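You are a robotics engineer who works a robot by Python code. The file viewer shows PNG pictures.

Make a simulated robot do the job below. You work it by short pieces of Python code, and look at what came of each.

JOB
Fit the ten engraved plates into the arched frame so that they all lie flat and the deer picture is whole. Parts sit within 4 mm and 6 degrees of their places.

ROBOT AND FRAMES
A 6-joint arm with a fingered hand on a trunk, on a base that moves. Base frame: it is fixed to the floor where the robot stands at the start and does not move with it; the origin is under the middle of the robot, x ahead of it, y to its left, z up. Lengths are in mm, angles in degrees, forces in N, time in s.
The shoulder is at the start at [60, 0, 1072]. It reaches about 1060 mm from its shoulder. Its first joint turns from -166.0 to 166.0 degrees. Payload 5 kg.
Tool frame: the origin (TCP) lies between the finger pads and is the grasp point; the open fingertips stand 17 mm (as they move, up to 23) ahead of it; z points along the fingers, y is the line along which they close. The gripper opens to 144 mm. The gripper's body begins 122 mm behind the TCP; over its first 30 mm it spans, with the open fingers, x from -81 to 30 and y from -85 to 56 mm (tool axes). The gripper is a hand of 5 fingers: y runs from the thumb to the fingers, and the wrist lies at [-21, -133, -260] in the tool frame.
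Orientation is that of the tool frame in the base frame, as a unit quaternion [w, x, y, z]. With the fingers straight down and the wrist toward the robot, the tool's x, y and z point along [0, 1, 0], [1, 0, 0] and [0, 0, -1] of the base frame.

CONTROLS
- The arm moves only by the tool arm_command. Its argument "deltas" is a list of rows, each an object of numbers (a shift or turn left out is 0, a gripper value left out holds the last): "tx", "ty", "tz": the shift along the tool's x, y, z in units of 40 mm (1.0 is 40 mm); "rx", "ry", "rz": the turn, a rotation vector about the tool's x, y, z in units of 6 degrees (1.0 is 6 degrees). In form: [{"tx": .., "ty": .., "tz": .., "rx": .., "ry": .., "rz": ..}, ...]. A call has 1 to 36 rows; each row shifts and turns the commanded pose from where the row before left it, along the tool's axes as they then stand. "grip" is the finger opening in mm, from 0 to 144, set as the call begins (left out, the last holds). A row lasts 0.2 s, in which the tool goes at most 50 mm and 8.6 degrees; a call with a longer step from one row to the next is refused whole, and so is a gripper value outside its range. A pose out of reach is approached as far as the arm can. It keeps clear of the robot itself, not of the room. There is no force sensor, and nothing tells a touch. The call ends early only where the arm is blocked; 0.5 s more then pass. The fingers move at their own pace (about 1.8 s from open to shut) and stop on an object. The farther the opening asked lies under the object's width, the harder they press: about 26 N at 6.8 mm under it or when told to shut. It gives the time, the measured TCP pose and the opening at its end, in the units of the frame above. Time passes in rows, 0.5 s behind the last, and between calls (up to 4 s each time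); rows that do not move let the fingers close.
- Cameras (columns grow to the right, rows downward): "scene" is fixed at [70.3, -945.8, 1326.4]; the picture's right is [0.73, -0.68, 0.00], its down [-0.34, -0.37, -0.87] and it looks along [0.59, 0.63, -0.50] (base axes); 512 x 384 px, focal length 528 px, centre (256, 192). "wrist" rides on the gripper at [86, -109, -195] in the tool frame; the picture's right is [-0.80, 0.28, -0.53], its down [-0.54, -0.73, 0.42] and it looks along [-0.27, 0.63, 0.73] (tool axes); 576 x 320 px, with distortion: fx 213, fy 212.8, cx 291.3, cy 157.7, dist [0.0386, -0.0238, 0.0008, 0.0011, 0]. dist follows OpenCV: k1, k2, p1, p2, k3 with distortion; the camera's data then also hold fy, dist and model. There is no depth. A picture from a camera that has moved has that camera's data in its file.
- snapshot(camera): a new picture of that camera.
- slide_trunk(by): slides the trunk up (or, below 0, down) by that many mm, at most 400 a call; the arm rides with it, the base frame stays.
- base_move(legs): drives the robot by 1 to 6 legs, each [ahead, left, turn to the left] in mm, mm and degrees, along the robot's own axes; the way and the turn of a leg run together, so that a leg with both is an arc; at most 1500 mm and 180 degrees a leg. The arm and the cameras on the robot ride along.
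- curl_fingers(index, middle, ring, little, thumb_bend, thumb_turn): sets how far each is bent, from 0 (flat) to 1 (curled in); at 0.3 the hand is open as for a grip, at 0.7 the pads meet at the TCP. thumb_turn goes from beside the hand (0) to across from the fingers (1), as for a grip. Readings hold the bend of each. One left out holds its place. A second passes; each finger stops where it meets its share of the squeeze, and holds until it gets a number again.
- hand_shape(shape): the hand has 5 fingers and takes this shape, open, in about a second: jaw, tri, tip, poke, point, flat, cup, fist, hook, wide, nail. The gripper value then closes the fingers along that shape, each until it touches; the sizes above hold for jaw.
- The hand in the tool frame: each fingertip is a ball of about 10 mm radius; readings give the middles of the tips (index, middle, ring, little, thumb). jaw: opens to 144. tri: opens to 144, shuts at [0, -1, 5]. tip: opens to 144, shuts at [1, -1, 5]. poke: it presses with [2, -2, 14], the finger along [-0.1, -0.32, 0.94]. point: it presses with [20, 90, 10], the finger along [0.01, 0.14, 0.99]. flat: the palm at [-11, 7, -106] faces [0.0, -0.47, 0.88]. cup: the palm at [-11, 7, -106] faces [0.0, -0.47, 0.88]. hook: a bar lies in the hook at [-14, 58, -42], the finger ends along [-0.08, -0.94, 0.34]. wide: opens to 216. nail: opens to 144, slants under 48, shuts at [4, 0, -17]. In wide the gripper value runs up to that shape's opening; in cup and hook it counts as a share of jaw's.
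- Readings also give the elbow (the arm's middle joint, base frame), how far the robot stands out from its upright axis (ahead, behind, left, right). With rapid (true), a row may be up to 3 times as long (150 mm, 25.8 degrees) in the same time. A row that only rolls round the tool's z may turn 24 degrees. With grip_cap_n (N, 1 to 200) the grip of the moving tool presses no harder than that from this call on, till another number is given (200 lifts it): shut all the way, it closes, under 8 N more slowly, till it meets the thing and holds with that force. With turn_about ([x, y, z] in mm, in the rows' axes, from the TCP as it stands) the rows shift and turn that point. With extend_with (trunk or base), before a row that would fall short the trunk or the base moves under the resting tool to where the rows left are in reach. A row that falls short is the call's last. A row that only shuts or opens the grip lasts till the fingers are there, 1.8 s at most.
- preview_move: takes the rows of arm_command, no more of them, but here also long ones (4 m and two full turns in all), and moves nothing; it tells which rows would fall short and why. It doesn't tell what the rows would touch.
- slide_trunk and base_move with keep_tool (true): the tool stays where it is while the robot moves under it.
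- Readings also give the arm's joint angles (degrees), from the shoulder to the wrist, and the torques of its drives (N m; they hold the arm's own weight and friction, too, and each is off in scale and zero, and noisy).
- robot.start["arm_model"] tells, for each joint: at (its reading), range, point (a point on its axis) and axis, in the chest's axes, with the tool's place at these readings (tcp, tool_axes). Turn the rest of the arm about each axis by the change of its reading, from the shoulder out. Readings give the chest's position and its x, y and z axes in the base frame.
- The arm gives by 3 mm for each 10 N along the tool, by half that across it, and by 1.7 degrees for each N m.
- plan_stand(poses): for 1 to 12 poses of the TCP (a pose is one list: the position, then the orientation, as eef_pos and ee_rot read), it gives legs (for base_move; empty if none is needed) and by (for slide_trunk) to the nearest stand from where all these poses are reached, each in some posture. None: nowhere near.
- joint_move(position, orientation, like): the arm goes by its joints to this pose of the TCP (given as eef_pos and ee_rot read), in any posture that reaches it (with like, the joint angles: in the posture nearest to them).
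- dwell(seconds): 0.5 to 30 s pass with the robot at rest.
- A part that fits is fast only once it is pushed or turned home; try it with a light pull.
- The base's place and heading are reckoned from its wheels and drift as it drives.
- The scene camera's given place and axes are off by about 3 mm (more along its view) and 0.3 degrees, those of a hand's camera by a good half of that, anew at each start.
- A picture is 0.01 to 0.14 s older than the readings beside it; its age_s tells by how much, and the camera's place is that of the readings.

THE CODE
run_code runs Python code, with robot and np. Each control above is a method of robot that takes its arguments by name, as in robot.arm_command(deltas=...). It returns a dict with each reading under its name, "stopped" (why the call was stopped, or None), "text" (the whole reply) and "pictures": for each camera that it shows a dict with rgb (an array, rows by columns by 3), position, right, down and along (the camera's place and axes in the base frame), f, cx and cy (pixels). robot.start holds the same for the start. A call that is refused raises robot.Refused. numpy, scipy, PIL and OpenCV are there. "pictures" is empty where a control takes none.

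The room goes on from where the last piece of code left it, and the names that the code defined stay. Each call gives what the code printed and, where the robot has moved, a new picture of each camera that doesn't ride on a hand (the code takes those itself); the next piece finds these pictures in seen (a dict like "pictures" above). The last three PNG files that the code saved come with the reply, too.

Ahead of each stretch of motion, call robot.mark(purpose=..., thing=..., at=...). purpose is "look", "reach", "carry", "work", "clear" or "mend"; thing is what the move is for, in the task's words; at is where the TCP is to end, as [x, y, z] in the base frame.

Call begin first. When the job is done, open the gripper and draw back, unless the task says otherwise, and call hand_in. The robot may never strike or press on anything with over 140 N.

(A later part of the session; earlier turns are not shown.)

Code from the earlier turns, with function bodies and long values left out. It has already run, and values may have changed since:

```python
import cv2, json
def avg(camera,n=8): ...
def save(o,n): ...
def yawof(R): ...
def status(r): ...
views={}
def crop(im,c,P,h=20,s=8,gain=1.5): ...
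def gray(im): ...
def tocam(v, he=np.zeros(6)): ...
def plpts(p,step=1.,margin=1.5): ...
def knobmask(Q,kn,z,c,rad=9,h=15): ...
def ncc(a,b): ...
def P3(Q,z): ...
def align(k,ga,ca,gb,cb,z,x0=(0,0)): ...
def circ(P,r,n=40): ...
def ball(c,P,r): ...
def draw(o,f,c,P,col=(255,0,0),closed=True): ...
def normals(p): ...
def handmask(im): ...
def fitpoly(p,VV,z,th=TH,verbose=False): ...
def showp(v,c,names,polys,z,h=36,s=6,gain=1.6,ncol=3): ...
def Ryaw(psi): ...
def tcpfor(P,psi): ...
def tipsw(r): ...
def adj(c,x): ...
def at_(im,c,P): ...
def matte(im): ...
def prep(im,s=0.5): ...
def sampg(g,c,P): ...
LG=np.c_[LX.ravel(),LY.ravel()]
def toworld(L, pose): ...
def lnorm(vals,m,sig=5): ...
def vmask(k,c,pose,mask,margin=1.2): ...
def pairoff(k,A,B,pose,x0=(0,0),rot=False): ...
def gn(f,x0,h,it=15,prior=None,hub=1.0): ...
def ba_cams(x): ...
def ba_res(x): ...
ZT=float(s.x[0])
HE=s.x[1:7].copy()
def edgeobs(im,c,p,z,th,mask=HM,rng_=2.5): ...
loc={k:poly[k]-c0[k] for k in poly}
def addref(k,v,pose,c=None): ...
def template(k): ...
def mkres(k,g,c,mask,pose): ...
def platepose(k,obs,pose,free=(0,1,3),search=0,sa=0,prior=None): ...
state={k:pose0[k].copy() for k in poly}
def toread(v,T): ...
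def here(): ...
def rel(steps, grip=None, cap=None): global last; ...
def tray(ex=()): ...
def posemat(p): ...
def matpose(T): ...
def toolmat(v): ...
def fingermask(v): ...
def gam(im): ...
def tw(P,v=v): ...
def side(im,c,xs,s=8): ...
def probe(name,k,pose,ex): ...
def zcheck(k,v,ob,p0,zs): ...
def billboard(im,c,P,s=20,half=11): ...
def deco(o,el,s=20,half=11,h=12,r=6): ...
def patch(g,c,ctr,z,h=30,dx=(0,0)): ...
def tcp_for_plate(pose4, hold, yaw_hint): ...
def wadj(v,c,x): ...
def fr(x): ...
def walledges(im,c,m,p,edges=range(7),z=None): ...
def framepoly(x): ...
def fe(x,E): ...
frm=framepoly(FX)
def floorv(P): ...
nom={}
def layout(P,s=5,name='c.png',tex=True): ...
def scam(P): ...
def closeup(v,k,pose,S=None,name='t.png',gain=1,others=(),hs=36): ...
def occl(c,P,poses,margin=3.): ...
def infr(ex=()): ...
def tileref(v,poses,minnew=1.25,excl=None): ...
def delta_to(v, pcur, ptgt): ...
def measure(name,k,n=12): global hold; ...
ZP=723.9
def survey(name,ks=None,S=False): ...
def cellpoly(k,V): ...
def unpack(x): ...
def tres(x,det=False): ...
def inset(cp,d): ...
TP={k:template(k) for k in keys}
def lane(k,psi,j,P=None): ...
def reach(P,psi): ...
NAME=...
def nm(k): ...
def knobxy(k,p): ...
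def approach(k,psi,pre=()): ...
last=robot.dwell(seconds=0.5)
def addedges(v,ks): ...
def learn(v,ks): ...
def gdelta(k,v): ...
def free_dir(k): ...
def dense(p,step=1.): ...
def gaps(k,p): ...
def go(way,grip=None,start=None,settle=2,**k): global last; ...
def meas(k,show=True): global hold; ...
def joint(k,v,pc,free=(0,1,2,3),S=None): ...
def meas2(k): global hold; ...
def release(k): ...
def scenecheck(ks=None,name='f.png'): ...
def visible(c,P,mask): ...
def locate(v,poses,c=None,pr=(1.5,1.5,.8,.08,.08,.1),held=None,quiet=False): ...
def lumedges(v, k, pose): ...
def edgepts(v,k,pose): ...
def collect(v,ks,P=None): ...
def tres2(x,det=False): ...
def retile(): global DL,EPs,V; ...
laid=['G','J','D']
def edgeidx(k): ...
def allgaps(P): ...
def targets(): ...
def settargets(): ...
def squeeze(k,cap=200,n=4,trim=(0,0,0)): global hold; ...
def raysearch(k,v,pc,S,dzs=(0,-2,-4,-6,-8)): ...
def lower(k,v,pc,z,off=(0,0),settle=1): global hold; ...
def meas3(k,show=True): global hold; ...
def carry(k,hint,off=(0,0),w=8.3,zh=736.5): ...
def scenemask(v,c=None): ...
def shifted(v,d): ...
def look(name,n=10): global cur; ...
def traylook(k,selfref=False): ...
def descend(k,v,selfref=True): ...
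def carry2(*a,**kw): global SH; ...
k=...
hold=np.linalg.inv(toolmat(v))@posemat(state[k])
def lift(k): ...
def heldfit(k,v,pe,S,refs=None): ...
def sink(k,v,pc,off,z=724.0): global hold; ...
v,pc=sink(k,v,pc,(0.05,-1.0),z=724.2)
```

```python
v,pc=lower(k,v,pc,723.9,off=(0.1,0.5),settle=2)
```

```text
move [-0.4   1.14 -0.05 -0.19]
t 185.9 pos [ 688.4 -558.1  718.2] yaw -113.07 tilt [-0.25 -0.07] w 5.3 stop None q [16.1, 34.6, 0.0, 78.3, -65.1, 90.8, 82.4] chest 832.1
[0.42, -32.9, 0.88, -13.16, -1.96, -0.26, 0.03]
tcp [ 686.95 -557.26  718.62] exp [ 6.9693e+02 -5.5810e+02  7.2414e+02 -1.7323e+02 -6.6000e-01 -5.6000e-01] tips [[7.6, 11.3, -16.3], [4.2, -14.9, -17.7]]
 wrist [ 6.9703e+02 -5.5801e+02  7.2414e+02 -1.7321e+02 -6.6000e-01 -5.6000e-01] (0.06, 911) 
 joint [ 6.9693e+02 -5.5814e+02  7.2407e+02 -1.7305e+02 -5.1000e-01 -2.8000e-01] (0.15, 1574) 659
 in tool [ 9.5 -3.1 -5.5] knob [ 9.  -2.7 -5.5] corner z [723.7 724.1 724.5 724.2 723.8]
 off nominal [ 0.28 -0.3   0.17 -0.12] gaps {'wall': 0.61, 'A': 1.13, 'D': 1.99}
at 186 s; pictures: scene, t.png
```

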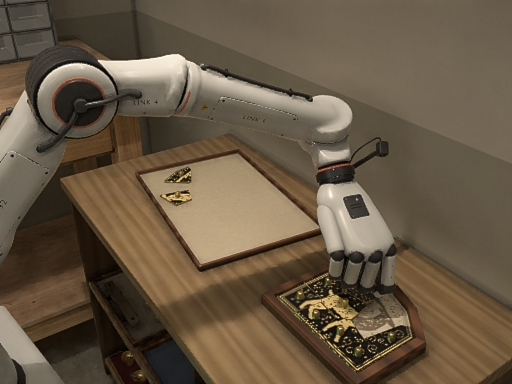

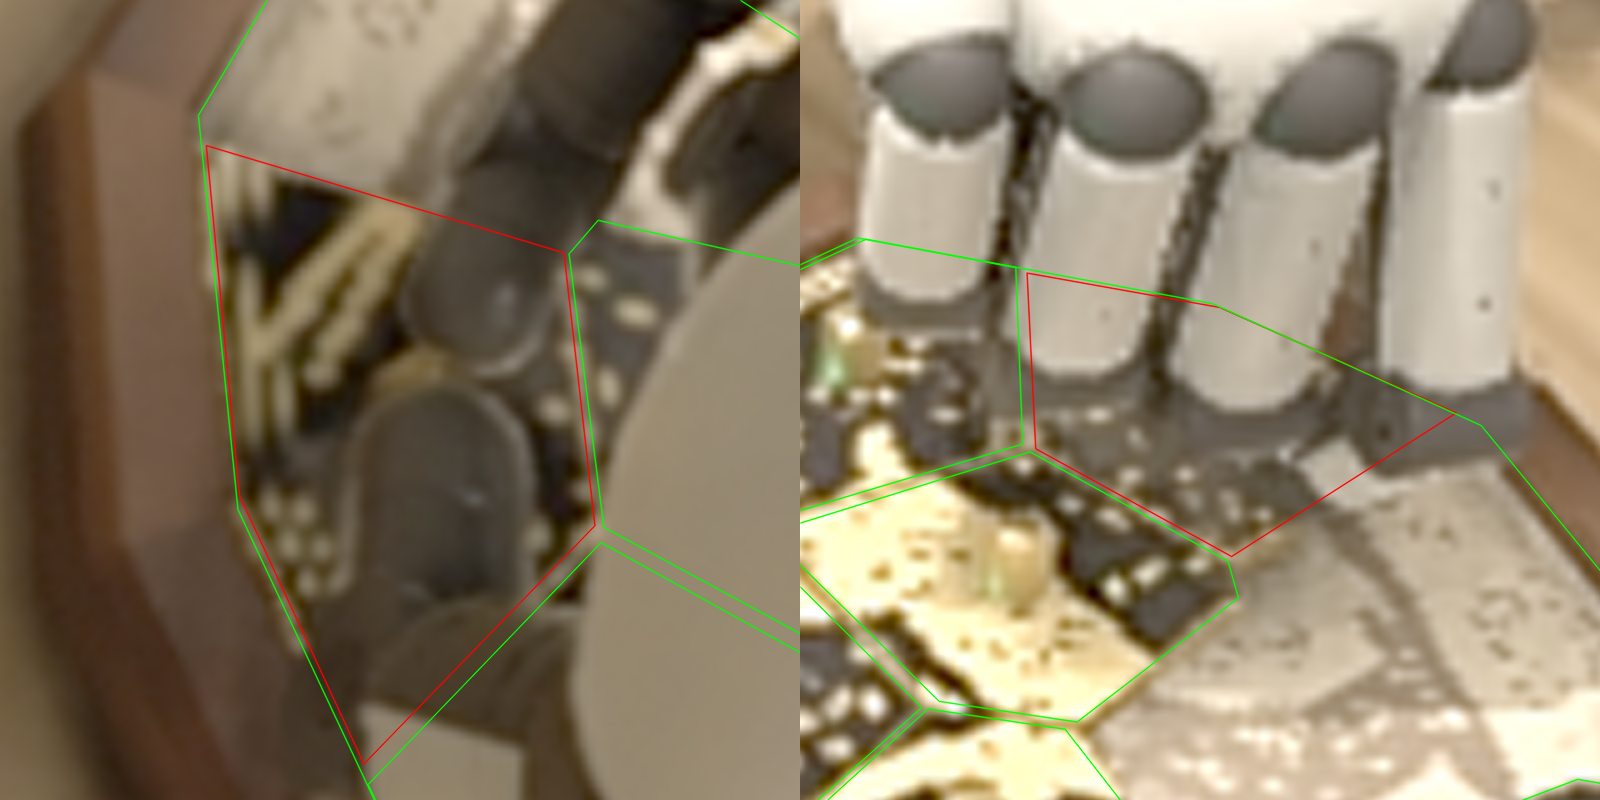

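```python
v=release('H');laid.append('H')
if np.abs(state['H']-nom['H'])[:2].max()<2:
    k='E';GP=np.array([5.3,-1.5,0.]);SH=np.array([0.3,1.0,0.])
    v=approach('E',45)
    o=scenecheck()
```

```text
t 188.1 pos [ 688.3 -554.5  744.9] yaw -113.07 tilt [-0.16 -0.2 ] w 21.4 stop None q [15.7, 32.8, 0.0, 77.1, -65.9, 93.9, 79.7] chest 832.1
locate [-1.39  1.63  0.95  0.02  0.01  0.06] F:0.41 J:0.32 f8:0.04 r9:0.44 f10:0.20 r15:0.46 f16:0.11
H [ 696.58 -558.18  723.9  -173.53] (0.06, 1702) off nominal [-0.06 -0.34  0.   -0.6 ]
every row is in reach
t 193.5 pos [727.4  11.6 727.6] yaw 45.18 tilt [0.41 0.08] w 21.4 stop None q [-16.2, 21.9, 0.0, 96.0, 23.1, 37.9, -62.2] chest 833.3
locate [ 0.07  0.08  0.51 -0.   -0.   -0.01] I:0.01
tcp [729.1   13.07 727.97] plate [7.2315e+02 1.3990e+01 7.1172e+02 6.0000e-02] (0.08, 1293) moved [-0.35  0.02  0.    0.06] knob in tool [ 4.93 -2.58 16.23]
 scene A off nominal [ 0.82 -1.13  0.12] 0.08 vs state [-0.2  0.  -0.2]
 scene B off nominal [-0.09 -0.36  0.59] 0.06 vs state [-0.01 -0.01  0.01]
 scene C off nominal [-0.64 -0.98 -0.02] 0.11 vs state [-0.05 -0.04 -0.14]
 scene D off nominal [ 1.19 -0.34 -0.36] 0.27 vs state [ 0.    0.01 -0.  ]
 scene F off nominal [ 1.23 -1.38  0.77] 0.04 vs state [-0.15 -0.18  0.01]
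 scene G off nominal [-0.62  0.56  0.08] 0.28 vs state [-0.02 -0.04 -0.07]
 scene H off nominal [ 0.21 -0.42 -0.74] 0.14 vs state [ 0.27 -0.08 -0.15]
 scene J off nominal [ 0.   -0.05 -0.02] 0.17 vs state [ 0.   -0.    0.01]
at 194 s; pictures: scene, t.png, f.png
```

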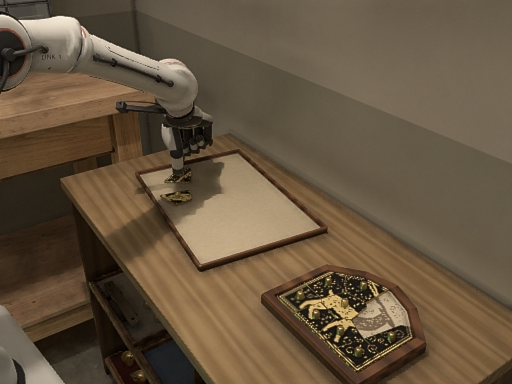

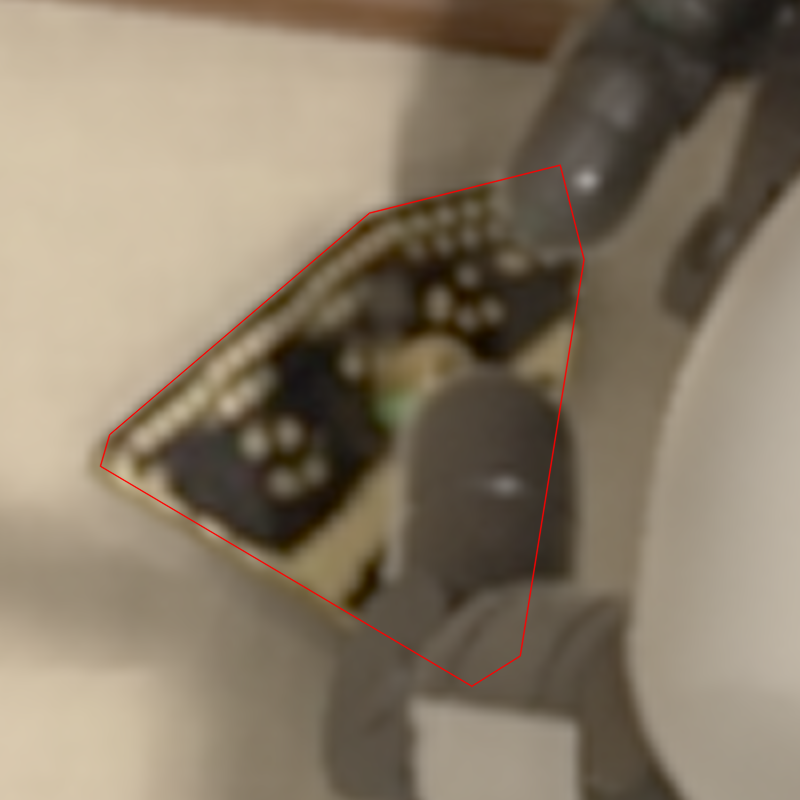

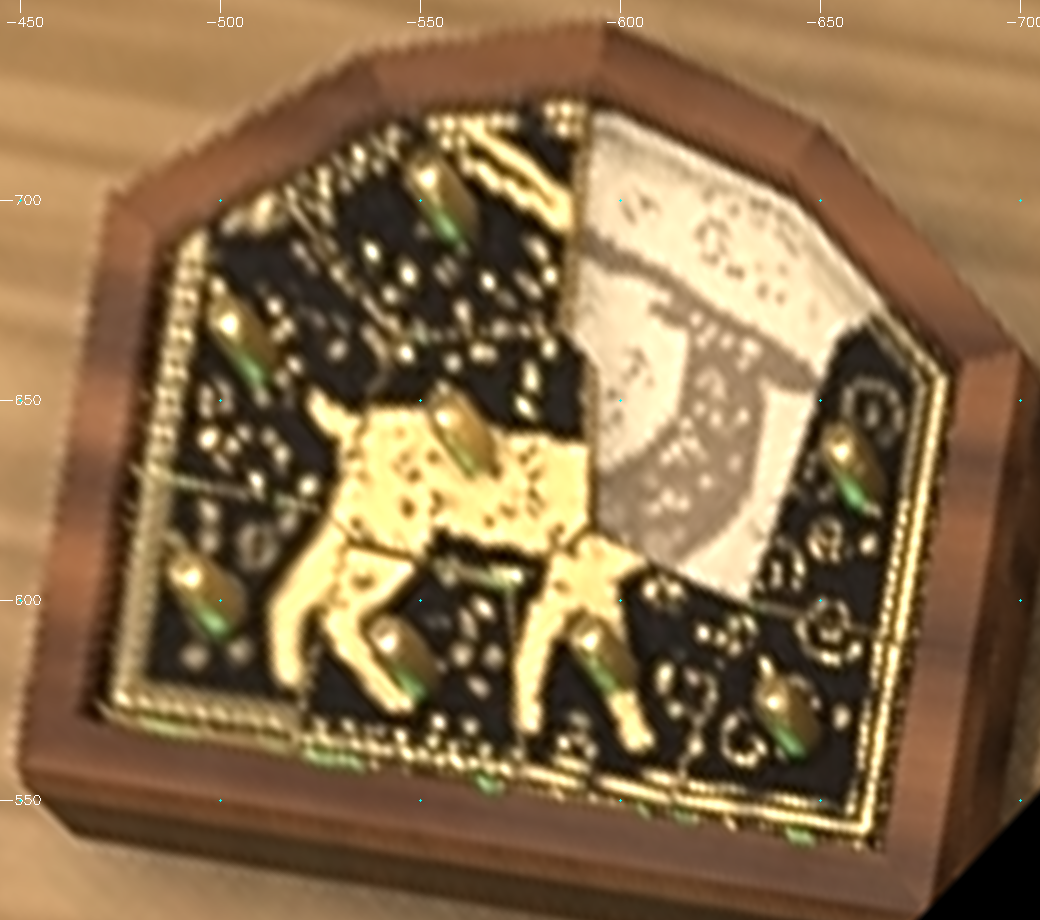

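```python
for j in o: state[j]=0.5*(state[j][:4]+o[j])
settargets();print(free_dir('E'),gaps('E',nom['E']),gaps('I',nom['I']))
v=descend(k,v,selfref=False)
```

```text
targets {'E': [-0.1, -0.9, -0.2], 'I': [0.1, -0.6, 0.0]}
min gaps {'AH': 0.8, 'AE': 0.7, 'AI': 1.1, 'BG': 0.7, 'BC': 0.9, 'DF': 0.9, 'EJ': 1.0, 'EH': 0.9, 'IJ': 1.1, 'Bw2': 1.1, 'Cw2': 0.9, 'Dw0': 0.4, 'Dw4': 1.3, 'Ew1': 0.9, 'Ew2': 0.8, 'Gw2': 0.6, 'Hw0': 1.2, 'Hw1': 0.9, 'Jw1': 1.3, 'Jw2': 1.3}
(-0.5, array([0.76604444, 0.64278761])) {'wall': 0.57, 'A': 0.74, 'H': 0.91, 'J': 1.03} {'wall': 18.2, 'A': 1.13, 'B': 1.7, 'G': 2.81, 'J': 1.1}
move [ -0.43  -1.01 -22.63]
t 195.0 pos [728.6  11.6 706.1] yaw 45.18 tilt [0.26 0.02] w 21.4 stop None q [-16.2, 23.3, 0.0, 97.3, 26.0, 35.4, -64.2] chest 833.3
[0.38, -29.87, 0.92, -14.7, 1.0, -0.78, -0.03]
locate [-0.88 -0.22  0.25  0.   -0.   -0.01] I:0.02
tcp [728.04  12.84 706.74] plate [7.2344e+02 1.4250e+01 7.1172e+02 1.8000e-01] (0.07, 867) moved [0.29 0.25 0.   0.12] knob in tool [ 4.27 -1.2  -4.99]
left [ 0.92 -0.53 -1.41]
at 195 s; pictures: scene, t.png
```

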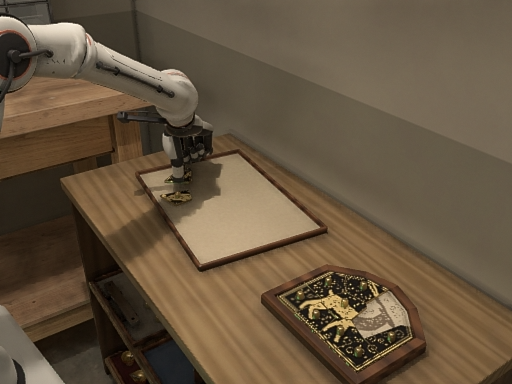

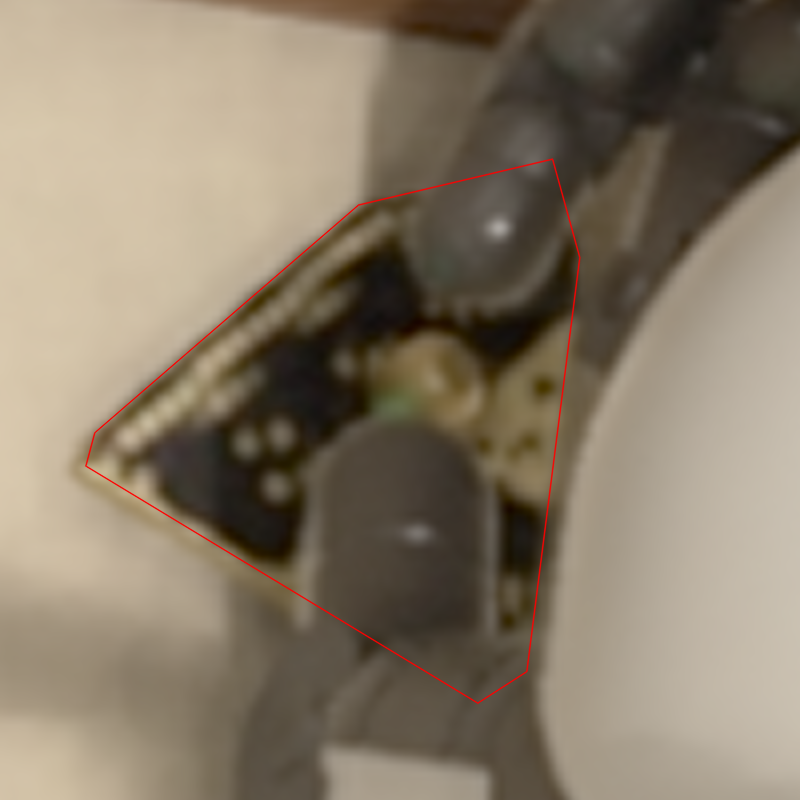

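```python
rel([(0.9,-0.6,-1.2),(0,0,0)]);v=traylook(k);d=gdelta(k,v);print(d)
def squeeze(k,cap=200,n=4,trim=(0,0,0)):
    global hold
    rel([tuple(trim)]+[(0,0,0)]*(n-1),grip=0,cap=cap);print(last['joint torques'],np.array(last['fingertips'])[[0,4]].tolist())
    v=look(nm(k));v['m']=fingermask(v);oth=tray(k);ob=None
    if oth: locate(v,oth,pr=(2,2,1.2,.08,.08,.15))
    else: v['cm']=tocam(v,HE);v['pm']=v['p'];v['Rm']=v['R']
    ob=[(v['g'],v['cm'],v['m'])]
    a=min((platepose(k,ob,state[k][:4]+[0,0,0,da],search=3,sa=3) for da in (0,9,18,27,36)),key=lambda r:r[1])
    print('tcp',np.round(v['pm'],2),'plate',np.round(a[0],2),a[1:],'knob in tool',np.round(v['Rm'].T@(np.r_[knobxy(k,a[0]),ZT]-v['pm']),2));state[k]=a[0]
    hold=np.linalg.inv(toolmat(v))@posemat(state[k]);closeup(v,k,state[k]);return v
if np.abs(d[:2]).max()<1.0: v=squeeze(k,trim=(d[0]*.7,d[1]*.7,min(0,d[2])))
```

```text
t 195.5 pos [729.4  10.  706.4] yaw 45.18 tilt [ 0.36 -0.03] w 21.2 stop None q [-16.1, 23.4, 0.0, 97.2, 26.2, 35.4, -64.4] chest 833.3
locate [ 0.07  0.93  0.38  0.   -0.   -0.02] I:0.02
tcp [728.95  12.19 705.79] plate [7.2321e+02 1.4230e+01 7.1172e+02 2.0000e-01] (0.08, 907) moved [-0.23 -0.02  0.    0.03] knob in tool [ 5.52 -1.56 -5.95]
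[-0.22107781  0.1123624  -0.45170942]
t 197.2 pos [729.6   9.8 706.4] yaw 45.18 tilt [ 0.36 -0.03] w 5.6 stop None q [-16.1, 23.4, 0.0, 97.2, 26.2, 35.4, -64.6] chest 833.3
[-0.19, -27.93, 1.36, -14.1, 0.7, -0.73, -0.09] [[4.7, 12.0, -16.1], [1.0, -14.2, -17.6]]
locate [ 0.21  0.89  0.42 -0.   -0.   -0.01] I:0.02
tcp [729.17  11.96 705.8 ] plate [723.45  13.81 711.72   8.88] (0.11, 907) knob in tool [ 5.53 -1.69 -5.94]
at 197 s; pictures: scene, t.png
```

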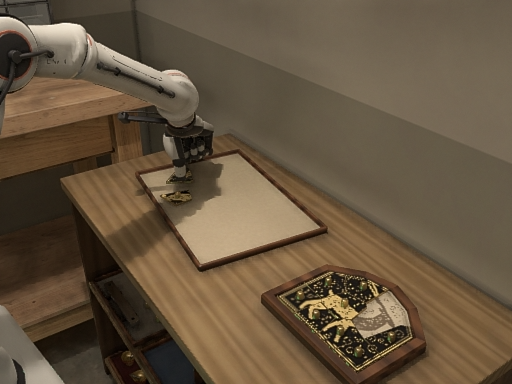

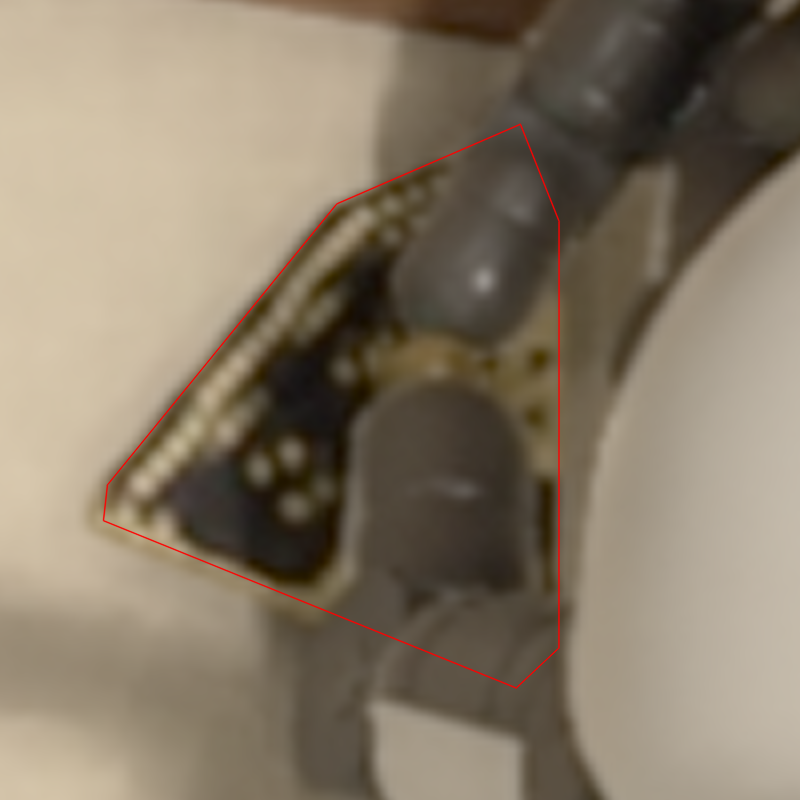

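```python
v,pc=lift(k)
if v['tips'][0][0]<9 and v['res']<0.3 and hold[2,3]<-2 and last['width']>3:
    # the skew of the pinch springs back on the way: aim for the relaxed angle
    pr_=pc.copy();pr_[3]=min(pc[3],-1);hold=np.linalg.inv(toolmat(v))@posemat(pr_)
    v,pc=carry2(k,-95,off=(0,0))
```

```text
t 198.2 pos [728.   11.  724.1] yaw 45.18 tilt [ 0.36 -0.03] w 5.6 stop None q [-16.1, 22.0, 0.0, 96.3, 23.5, 37.5, -62.5] chest 833.3
tcp [728.75  11.44 723.9 ] exp [ 7.2302e+02  1.3300e+01  7.2981e+02  8.8500e+00 -1.1000e-01 -7.0000e-02] tips [[4.7, 12.0, -16.1], [3.0, -15.0, -18.1]]
 wrist [ 7.2210e+02  1.4020e+01  7.2981e+02  2.8000e+00 -1.1000e-01 -7.0000e-02] (0.09, 899) 
 joint [722.3   14.07 729.62   2.88  -1.16   1.07] (0.38, 2076) 1192
 in tool [ 6.5 -2.8 -6. ] knob [ 6.6 -1.8 -6. ] corner z [729.7 729.7 729.8 729.8 729.8 729.9 729.9]
every row is in reach 23 [ 682.3 -620.   729.5  -92.1]
t 203.5 pos [ 679.6 -617.3  730.3] yaw -91.83 tilt [-0.11  0.  ] w 5.5 stop None q [23.0, 28.1, 0.0, 86.6, -60.2, 68.1, 70.6] chest 831.8
tcp [ 678.62 -617.58  730.03] exp [ 6.8525e+02 -6.1497e+02  7.3595e+02 -1.3824e+02  1.2000e-01  1.1000e-01] tips [[4.7, 12.0, -16.1], [3.0, -15.0, -18.1]]
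 wrist [ 6.8558e+02 -6.1494e+02  7.3595e+02 -1.3498e+02  1.2000e-01  1.1000e-01] (0.18, 911) 
 joint [ 6.8577e+02 -6.1470e+02  7.3619e+02 -1.3489e+02 -3.0000e-02 -9.3000e-01] (0.33, 1788) 901
 in tool [ 6.8 -2.9 -6. ] knob [ 6.9 -1.9 -6. ] corner z [735.9 735.9 735.9 735.9 735.9 736.1 736.1]
 off nominal [-2.91  2.8  12.05  3.36] gaps {'wall': 2.28, 'A': -3.57, 'H': -3.36, 'J': 1.37}
at 204 s; pictures: scene, t.png
```

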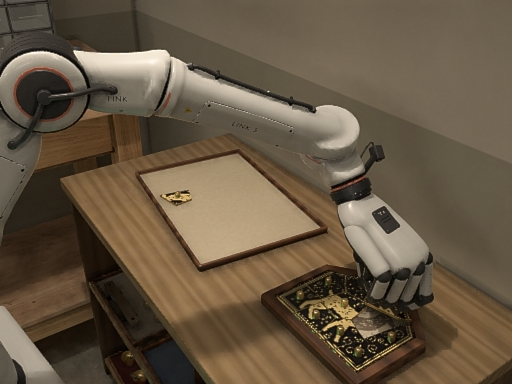

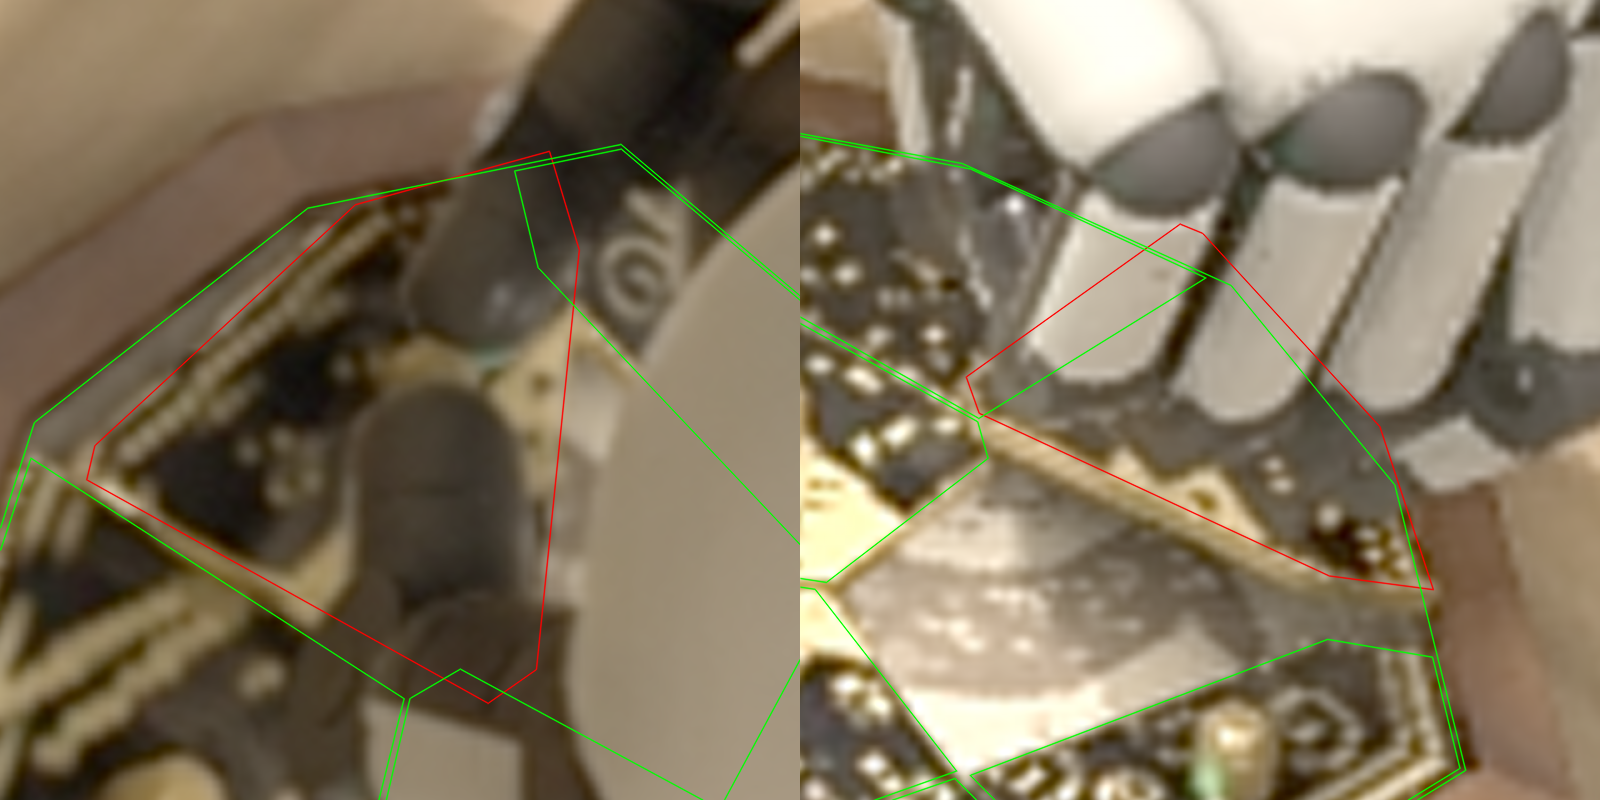

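```python
v,pc=lower(k,v,pc,730.6,off=(0,0),settle=3)
```

```text
move [ 2.76 -2.38 -5.35 -3.36]
t 205.0 pos [ 684.7 -619.5  724.3] yaw -95.50 tilt [-0.23  0.01] w 5.5 stop None q [22.6, 30.4, 0.0, 83.8, -61.1, 71.7, 72.1] chest 831.8
[-0.06, -32.42, 0.87, -14.41, -2.1, -0.77, 0.05]
tcp [ 682.63 -619.77  725.05] exp [ 6.8976e+02 -6.1759e+02  7.3096e+02 -1.3863e+02  2.5000e-01  2.0000e-01] tips [[4.7, 12.0, -16.1], [3.0, -15.0, -18.1]]
 wrist [ 6.8974e+02 -6.1760e+02  7.3096e+02 -1.3865e+02  2.5000e-01  2.0000e-01] (0.15, 910) 
 joint [ 6.8983e+02 -6.1747e+02  7.3099e+02 -1.3867e+02  2.1000e-01 -5.6000e-01] (0.3, 1738) 834
 in tool [ 6.8 -2.9 -6. ] knob [ 6.9 -1.8 -6. ] corner z [730.9 730.9 730.8 730.8 730.9 731.2 731.2]
 off nominal [ 1.26  0.14  7.06 -0.31] gaps {'wall': -0.58, 'A': 1.55, 'H': 0.83, 'J': 1.98}
at 205 s; pictures: scene, t.png
```

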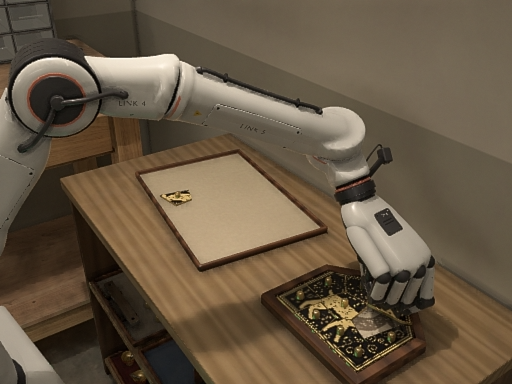

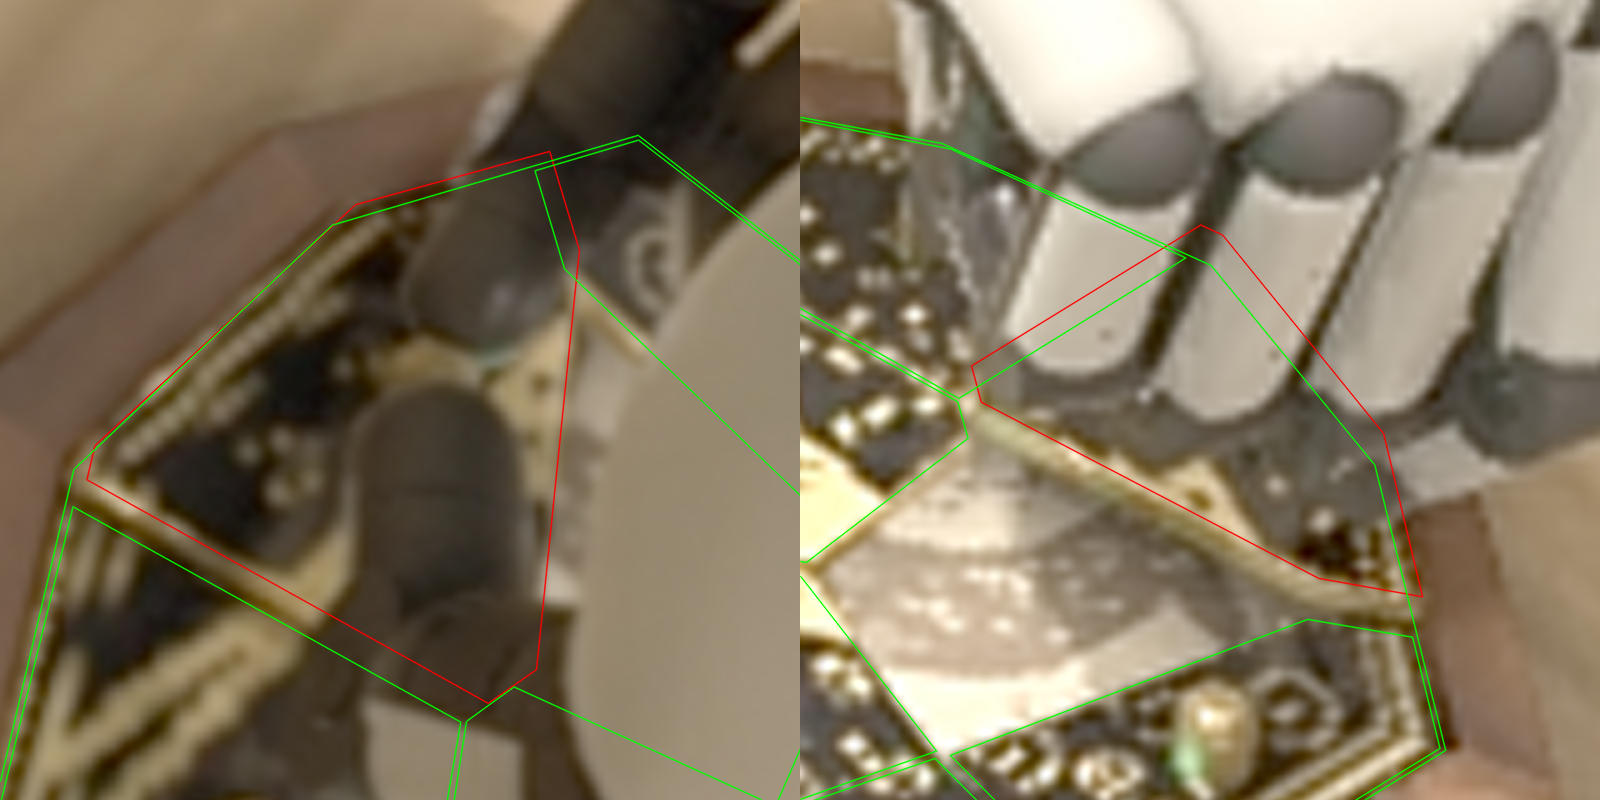

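```python
rel([(-1.4,-0.15,-0.4,0.3),(0,0,-0.6),(0,0,0),(0,0,0)]);v,pc=meas3(k)
```

```text
t 205.9 pos [ 682.4 -620.7  722.7] yaw -95.16 tilt [-0.46  0.02] w 5.5 stop None q [22.8, 30.1, 0.0, 84.4, -61.0, 71.0, 72.0] chest 831.8
tcp [ 681.08 -619.63  724.32] exp [ 6.8817e+02 -6.1740e+02  7.3022e+02 -1.3813e+02  3.2000e-01  2.3000e-01] tips [[4.7, 12.0, -16.1], [3.0, -15.0, -18.1]]
 wrist [ 6.8817e+02 -6.1739e+02  7.3022e+02 -1.3815e+02  3.2000e-01  2.3000e-01] (0.15, 911) 
 joint [ 6.8817e+02 -6.1736e+02  7.2984e+02 -1.3821e+02  6.0000e-02 -1.1300e+00] (0.3, 1785) 840
 in tool [ 6.8 -2.9 -6. ] knob [ 6.9 -1.9 -6. ] corner z [730.2 730.2 730.  730.  730.1 730.5 730.5]
 off nominal [-0.31  0.35  6.32  0.19] gaps {'wall': 1.02, 'A': 0.27, 'H': 0.47, 'J': 1.07}
at 206 s; pictures: scene, t.png
```

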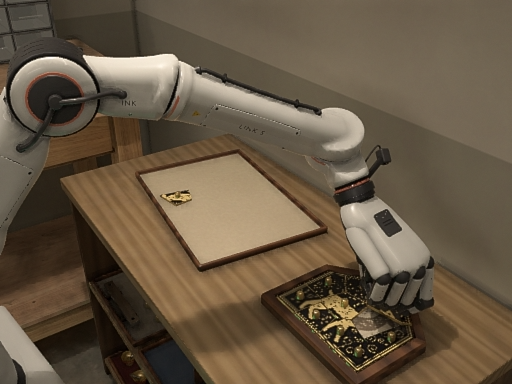

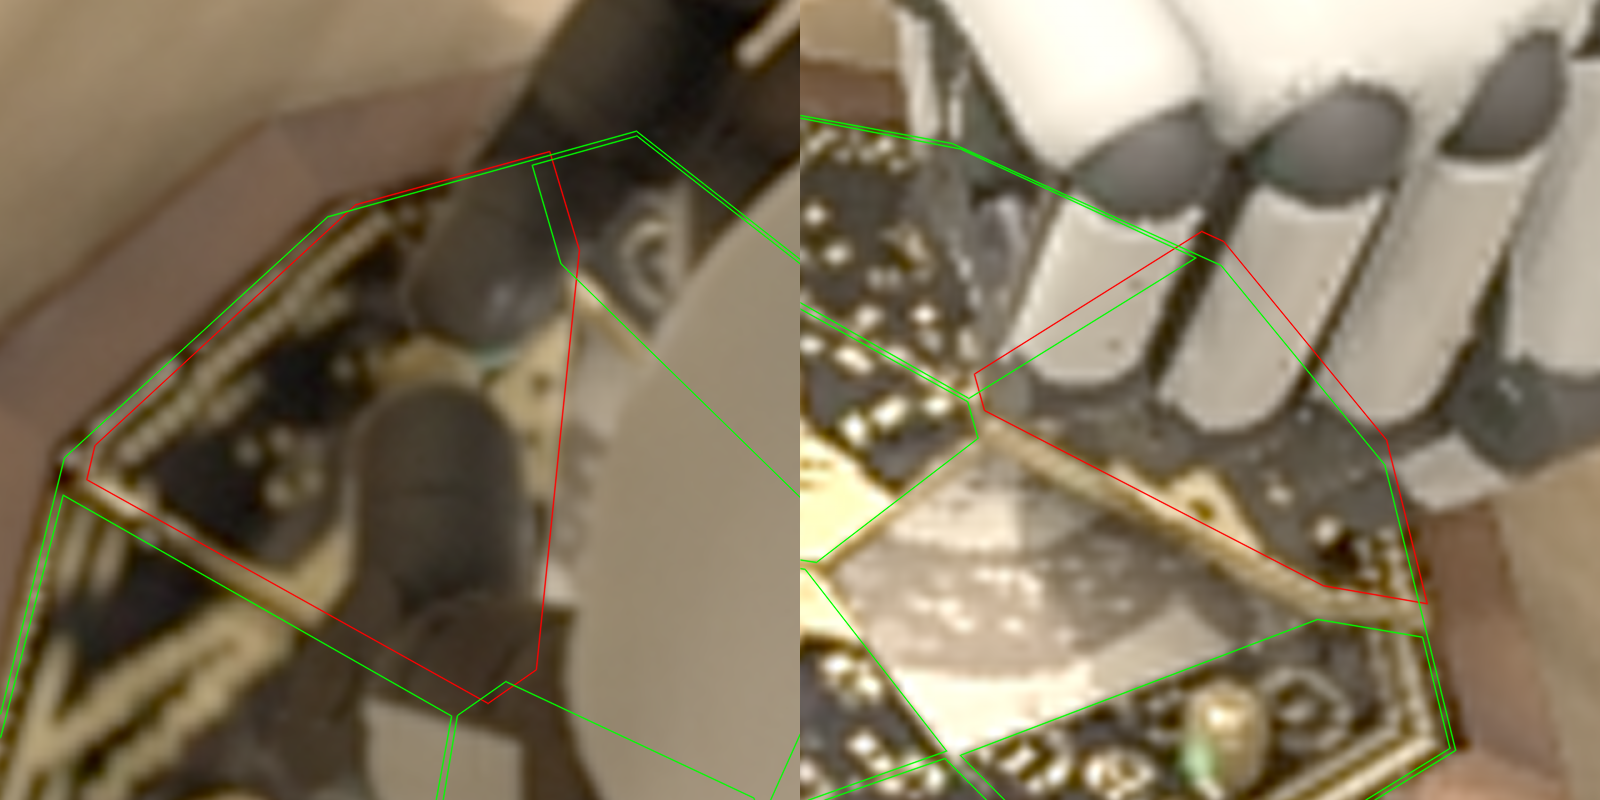

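```python
rel([(0.25,-0.4,-0.5),(0,0,-1.2),(0,0,-1.5),(0,0,0)]);print(last['joint torques']);v,pc=meas3(k)
```

```text
t 207.1 pos [ 681.9 -620.1  721.5] yaw -95.16 tilt [-0.46  0.02] w 5.5 stop None q [22.8, 30.4, 0.0, 84.4, -61.0, 70.7, 72.3] chest 831.8
[-0.33, -31.99, 0.58, -15.16, -2.24, -1.13, 0.16]
tcp [ 681.29 -620.33  721.02] exp [ 6.8840e+02 -6.1808e+02  7.2691e+02 -1.3813e+02  2.6000e-01  3.5000e-01] tips [[4.7, 12.0, -16.1], [3.0, -15.0, -18.1]]
 wrist [ 6.8846e+02 -6.1801e+02  7.2691e+02 -1.3879e+02  2.6000e-01  3.5000e-01] (0.16, 908) 
 joint [ 688.6  -617.84  726.57 -138.83   -1.18   -2.62] (0.32, 1791) 842
 in tool [ 6.9 -3.  -6. ] knob [ 6.9 -1.9 -6. ] corner z [726.8 726.8 726.7 726.8 726.9 727.2 727.2]
 off nominal [-0.02 -0.27  3.01 -0.45] gaps {'wall': 0.3, 'A': 0.9, 'H': 1.43, 'J': 0.59}
at 207 s; pictures: scene, t.png
```

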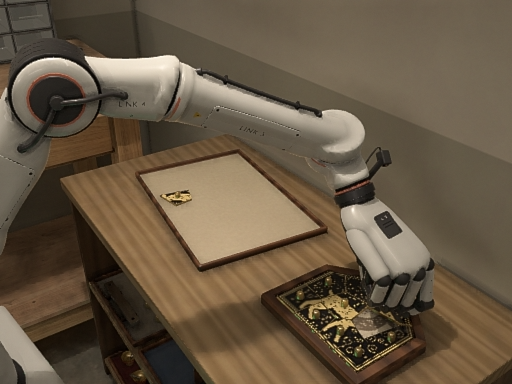

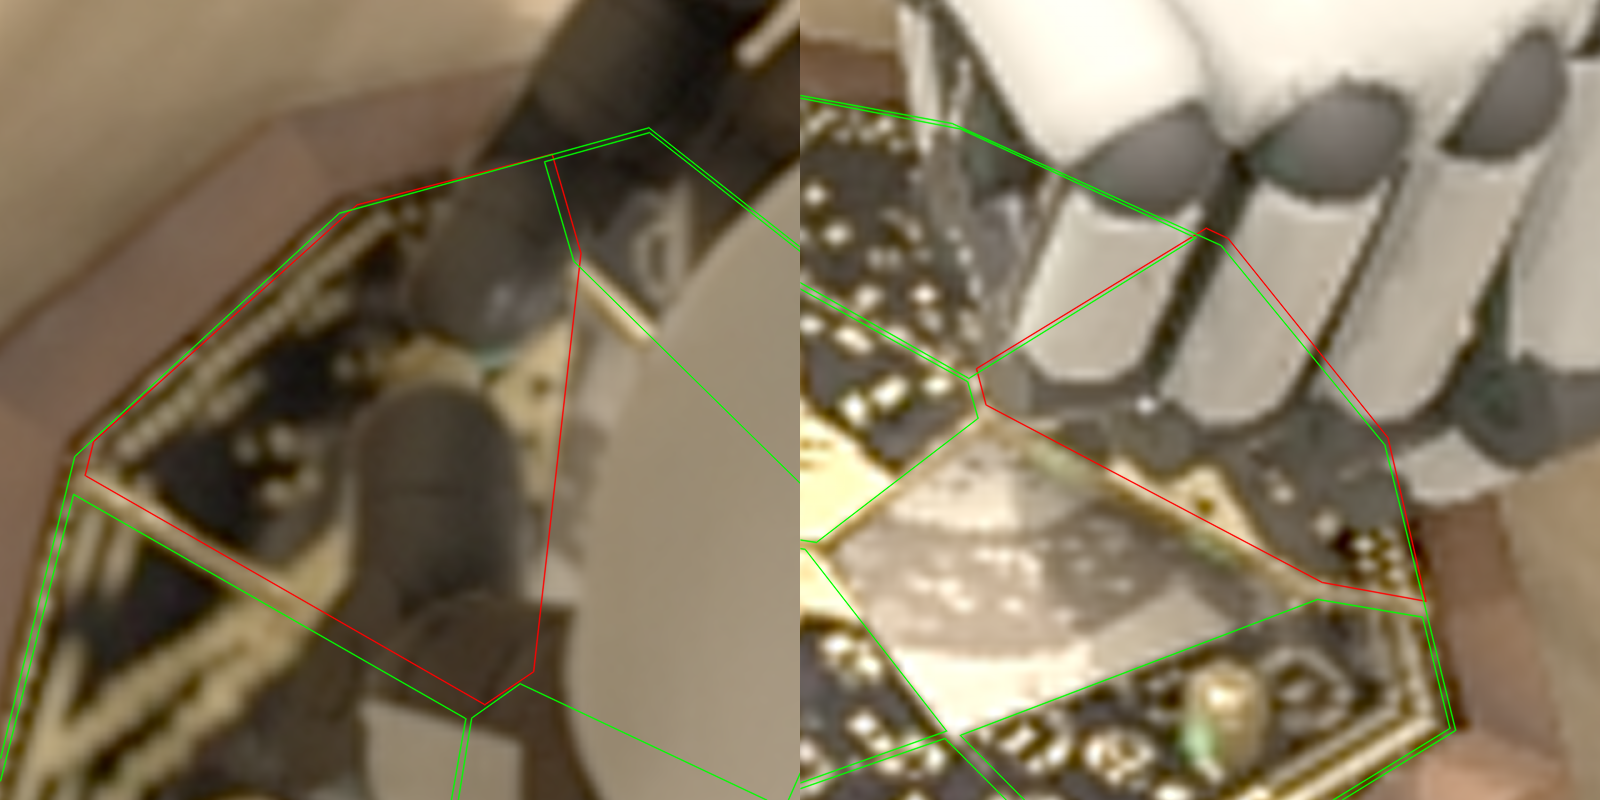

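```python
S,_,_=avg('scene',20)
sm=scenemask(v);c=scam(pc);ob=[(v['g'],v['cm'],v['m']),(prep(S,0.3),c,sm)]
b=platepose(k,ob,pc,free=(0,1,2,3,4,5));print(b);print(np.round(toworld(loc[k],b[0]),1))
names=[n for n in views if n.startswith('E_')];print(names)
# change of the plate in the hand, wrist camera only, against the view before contact
vp=views[names[-2]];pp=np.array([688.17,-617.39,730.22,-138.15,.32,.23])
import copy
saveTP=TP[k]
def gray(v):return v['g']
m=TP[k][0]
print([type(x) for x in TP[k]],[getattr(x,'shape',None) for x in TP[k]])
a=np.clip(gam(vp['im']*1.5),0,255);b_=np.clip(gam(v['im']*1.5),0,255)
cr=lambda im:cv2.resize(np.asarray(im)[165:260,215:320].astype(np.uint8),None,fx=7,fy=7,interpolation=cv2.INTER_CUBIC)
df=np.clip(128+3*(np.asarray(b_,float)-np.asarray(a,float)),0,255)
save(np.hstack([cr(a),cr(b_),cr(df)]),'d.png')
```

```text
(array([ 688.59826528, -617.8316946 ,  726.57567044, -138.82819549,
         -1.15570899,   -2.61408809]), 0.32, 1792)
[[ 726.2 -591.8  727.8]
 [ 726.7 -595.9  727.9]
 [ 703.4 -642.3  727.7]
 [ 675.1 -667.2  727. ]
 [ 666.8 -653.6  726.3]
 [ 661.7 -592.4  724.8]
 [ 667.8 -586.   725. ]]
['E_69', 'E_70', 'E_71', 'E_72', 'E_73', 'E_74', 'E_75', 'E_76', 'E_77']
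[<class 'numpy.ndarray'>, <class 'numpy.ndarray'>] [(12321,), (12321,)]
at 207 s; pictures: none, as the robot has not moved
```

```python
print(a.dtype,a.max(),vp['im'].dtype,vp['im'].max())
import os;print(os.getcwd(),os.path.exists('d.png'))
from PIL import Image
Image.fromarray(np.hstack([cr(a),cr(b_),cr(df)])).save('d2.png')
# use the view before contact as the template: relative motion of the plate in the hand
TPs=TP[k];mm=vmask(k,vp['cm'],pp,vp['m'],1.8);val=np.zeros(len(LG));val[mm]=sampg(vp['g'],vp['cm'],toworld(LG[mm],pp));TP[k]=(mm,val)
for fr in [(0,1,3),(0,1,3,4,5)]:
    r_=platepose(k,[(v['g'],v['cm'],v['m'])],pc,free=fr);print(np.round(r_[0],2),r_[1:],np.round(toworld(loc[k],r_[0])[:,2],1))
TP[k]=TPs
```

```text
float32 255.0 float32 166.25
/workdir/runs/start0 True
[ 6.8846e+02 -6.1805e+02  7.2691e+02 -1.3881e+02  2.6000e-01  3.5000e-01] (0.03, 916) [726.8 726.8 726.7 726.8 726.9 727.2 727.2]
[ 6.8853e+02 -6.1798e+02  7.2691e+02 -1.3878e+02 -4.0000e-01 -5.6000e-01] (0.03, 915) [727.1 727.1 727.2 727.1 726.9 726.5 726.5]
at 207 s; pictures: none, as the robot has not moved
```

View /workdir/runs/start0/d2.png

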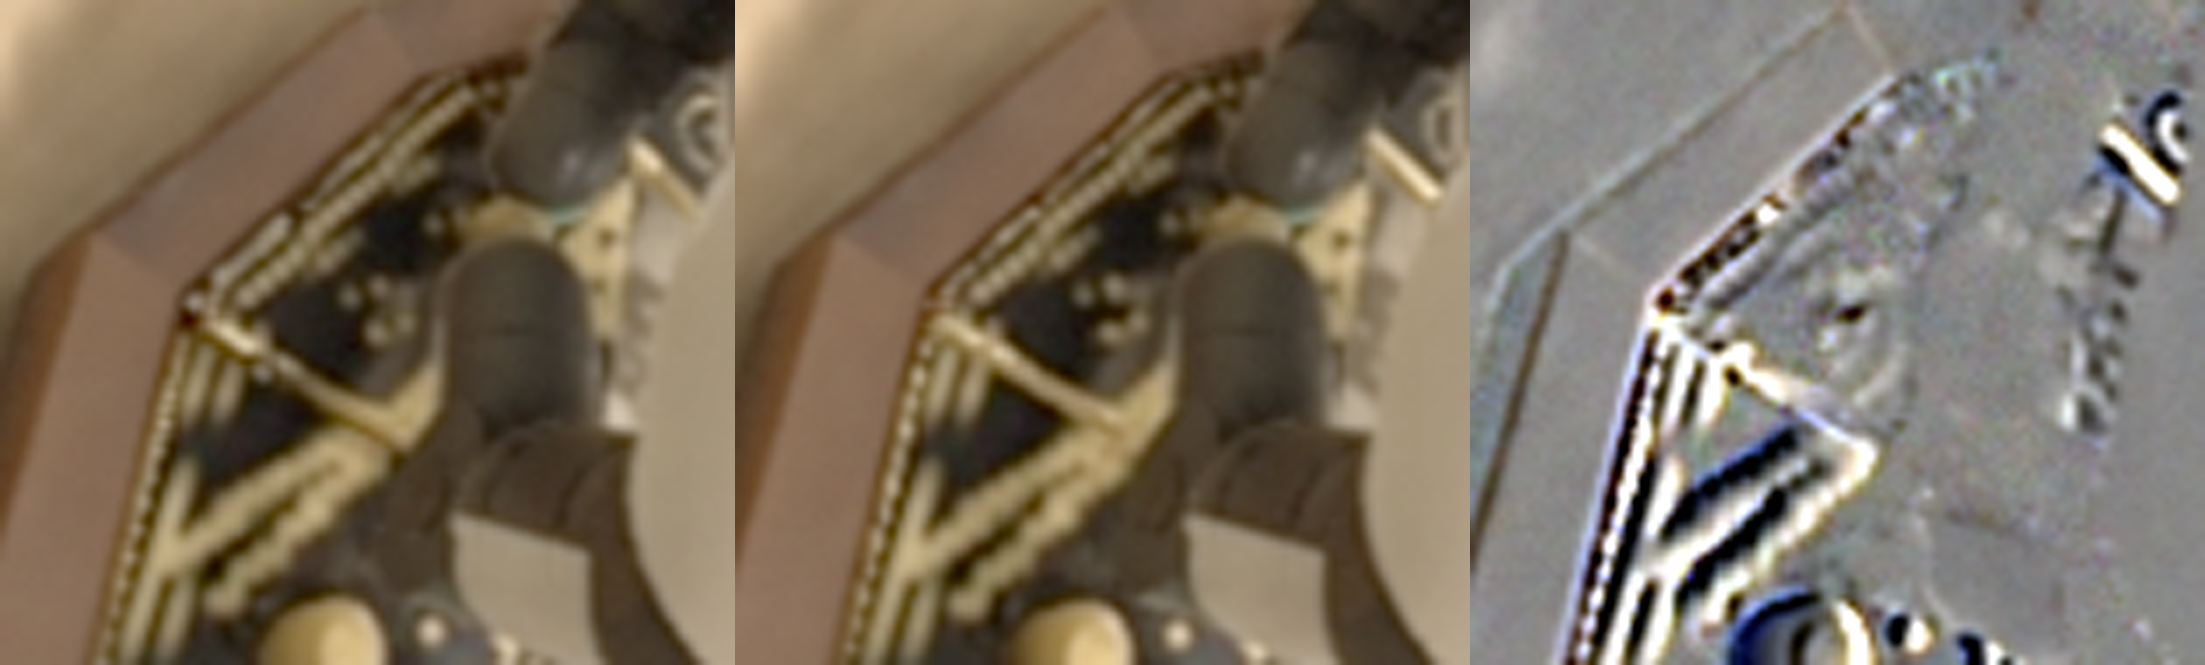

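```python
rel([(-0.15,0.15,-1.2,0.3),(0,0,-1.1),(0,0,-0.6),(0,0,0)]);print(last['joint torques']);v,pc=meas3(k)
TP[k]=(mm,val)
r_=platepose(k,[(v['g'],v['cm'],v['m'])],pc,free=(0,1,3,4,5));print(np.round(r_[0],2),r_[1:],np.round(toworld(loc[k],r_[0])[:,2],1))
TP[k]=TPs
```

```text
t 207.9 pos [ 682.3 -620.3  719.8] yaw -94.93 tilt [-0.23 -0.1 ] w 5.6 stop None q [22.8, 30.3, 0.0, 84.8, -61.1, 70.3, 72.7] chest 831.9
[1.0, -30.33, 0.62, -13.4, -1.97, -0.72, 0.0]
Traceback (most recent call last):
  File "code105", line 5, in look
    v=shifted(_look(name,n),SH);views[name]=cur=v;return v
              ~~~~~^^^^^^^^
  File "code28", line 10, in look
    views[name]=cur=dict(im=im,c=c,p=p,R=R,tips=np.array(last['fingertips']),g=prep(im),m=HM,w=last['width']);return cur
                                                                               ~~~~^^^^
  File "code21", line 3, in prep
    def prep(im,s=0.5): return spline_filter(gaussian_filter(gray(im),s))
                                                             ~~~~^^^^
  File "code126", line 9, in gray
    def gray(v):return v['g']
                       ~^^^^^
IndexError: only integers, slices (`:`), ellipsis (`...`), numpy.newaxis (`None`) and integer or boolean arrays are valid indices
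at 208 s; pictures: scene
```

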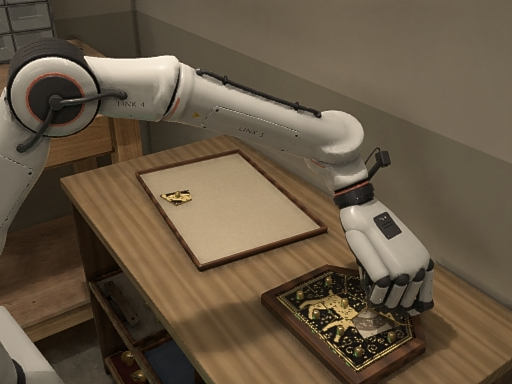

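```python
def gray(im): return im[...,:2].mean(-1)
print(np.abs(prep(vp['im'])-vp['g']).max())
v,pc=meas3(k)
TP[k]=(mm,val)
r_=platepose(k,[(v['g'],v['cm'],v['m'])],pc,free=(0,1,3,4,5));print(np.round(r_[0],2),r_[1:],np.round(toworld(loc[k],r_[0])[:,2],1))
TP[k]=TPs
closeup(v,k,pc,v['S'],name='e.png',others=[P3(frm,ZP)]+[toworld(loc[j],p) for j,p in infr(k).items()],gain=1.3)
```

```text
0.0
tcp [ 680.94 -620.27  720.22] exp [ 6.8808e+02 -6.1792e+02  7.2612e+02 -1.3870e+02  1.0000e-01  1.8000e-01] tips [[4.3, 11.5, -15.7], [3.0, -15.0, -18.1]]
 wrist [ 6.8819e+02 -6.1794e+02  7.2612e+02 -1.3856e+02  1.0000e-01  1.8000e-01] (0.17, 928) 
 joint [ 688.42 -617.72  725.74 -138.55   -2.23   -4.05] (0.33, 1753) 777
 in tool [ 7.  -2.9 -6. ] knob [ 7.  -1.9 -6. ] corner z [726.1 726.  726.  726.1 726.1 726.3 726.2]
 off nominal [-0.3  -0.2   2.22 -0.22] gaps {'wall': 0.63, 'A': 0.66, 'H': 1.27, 'J': 0.54}
[ 688.24 -617.93  726.12 -138.58   -1.29   -1.1 ] (0.03, 914) [726.3 726.4 727.  727.  726.5 725.  725. ]
at 208 s; pictures: t.png, e.png
```

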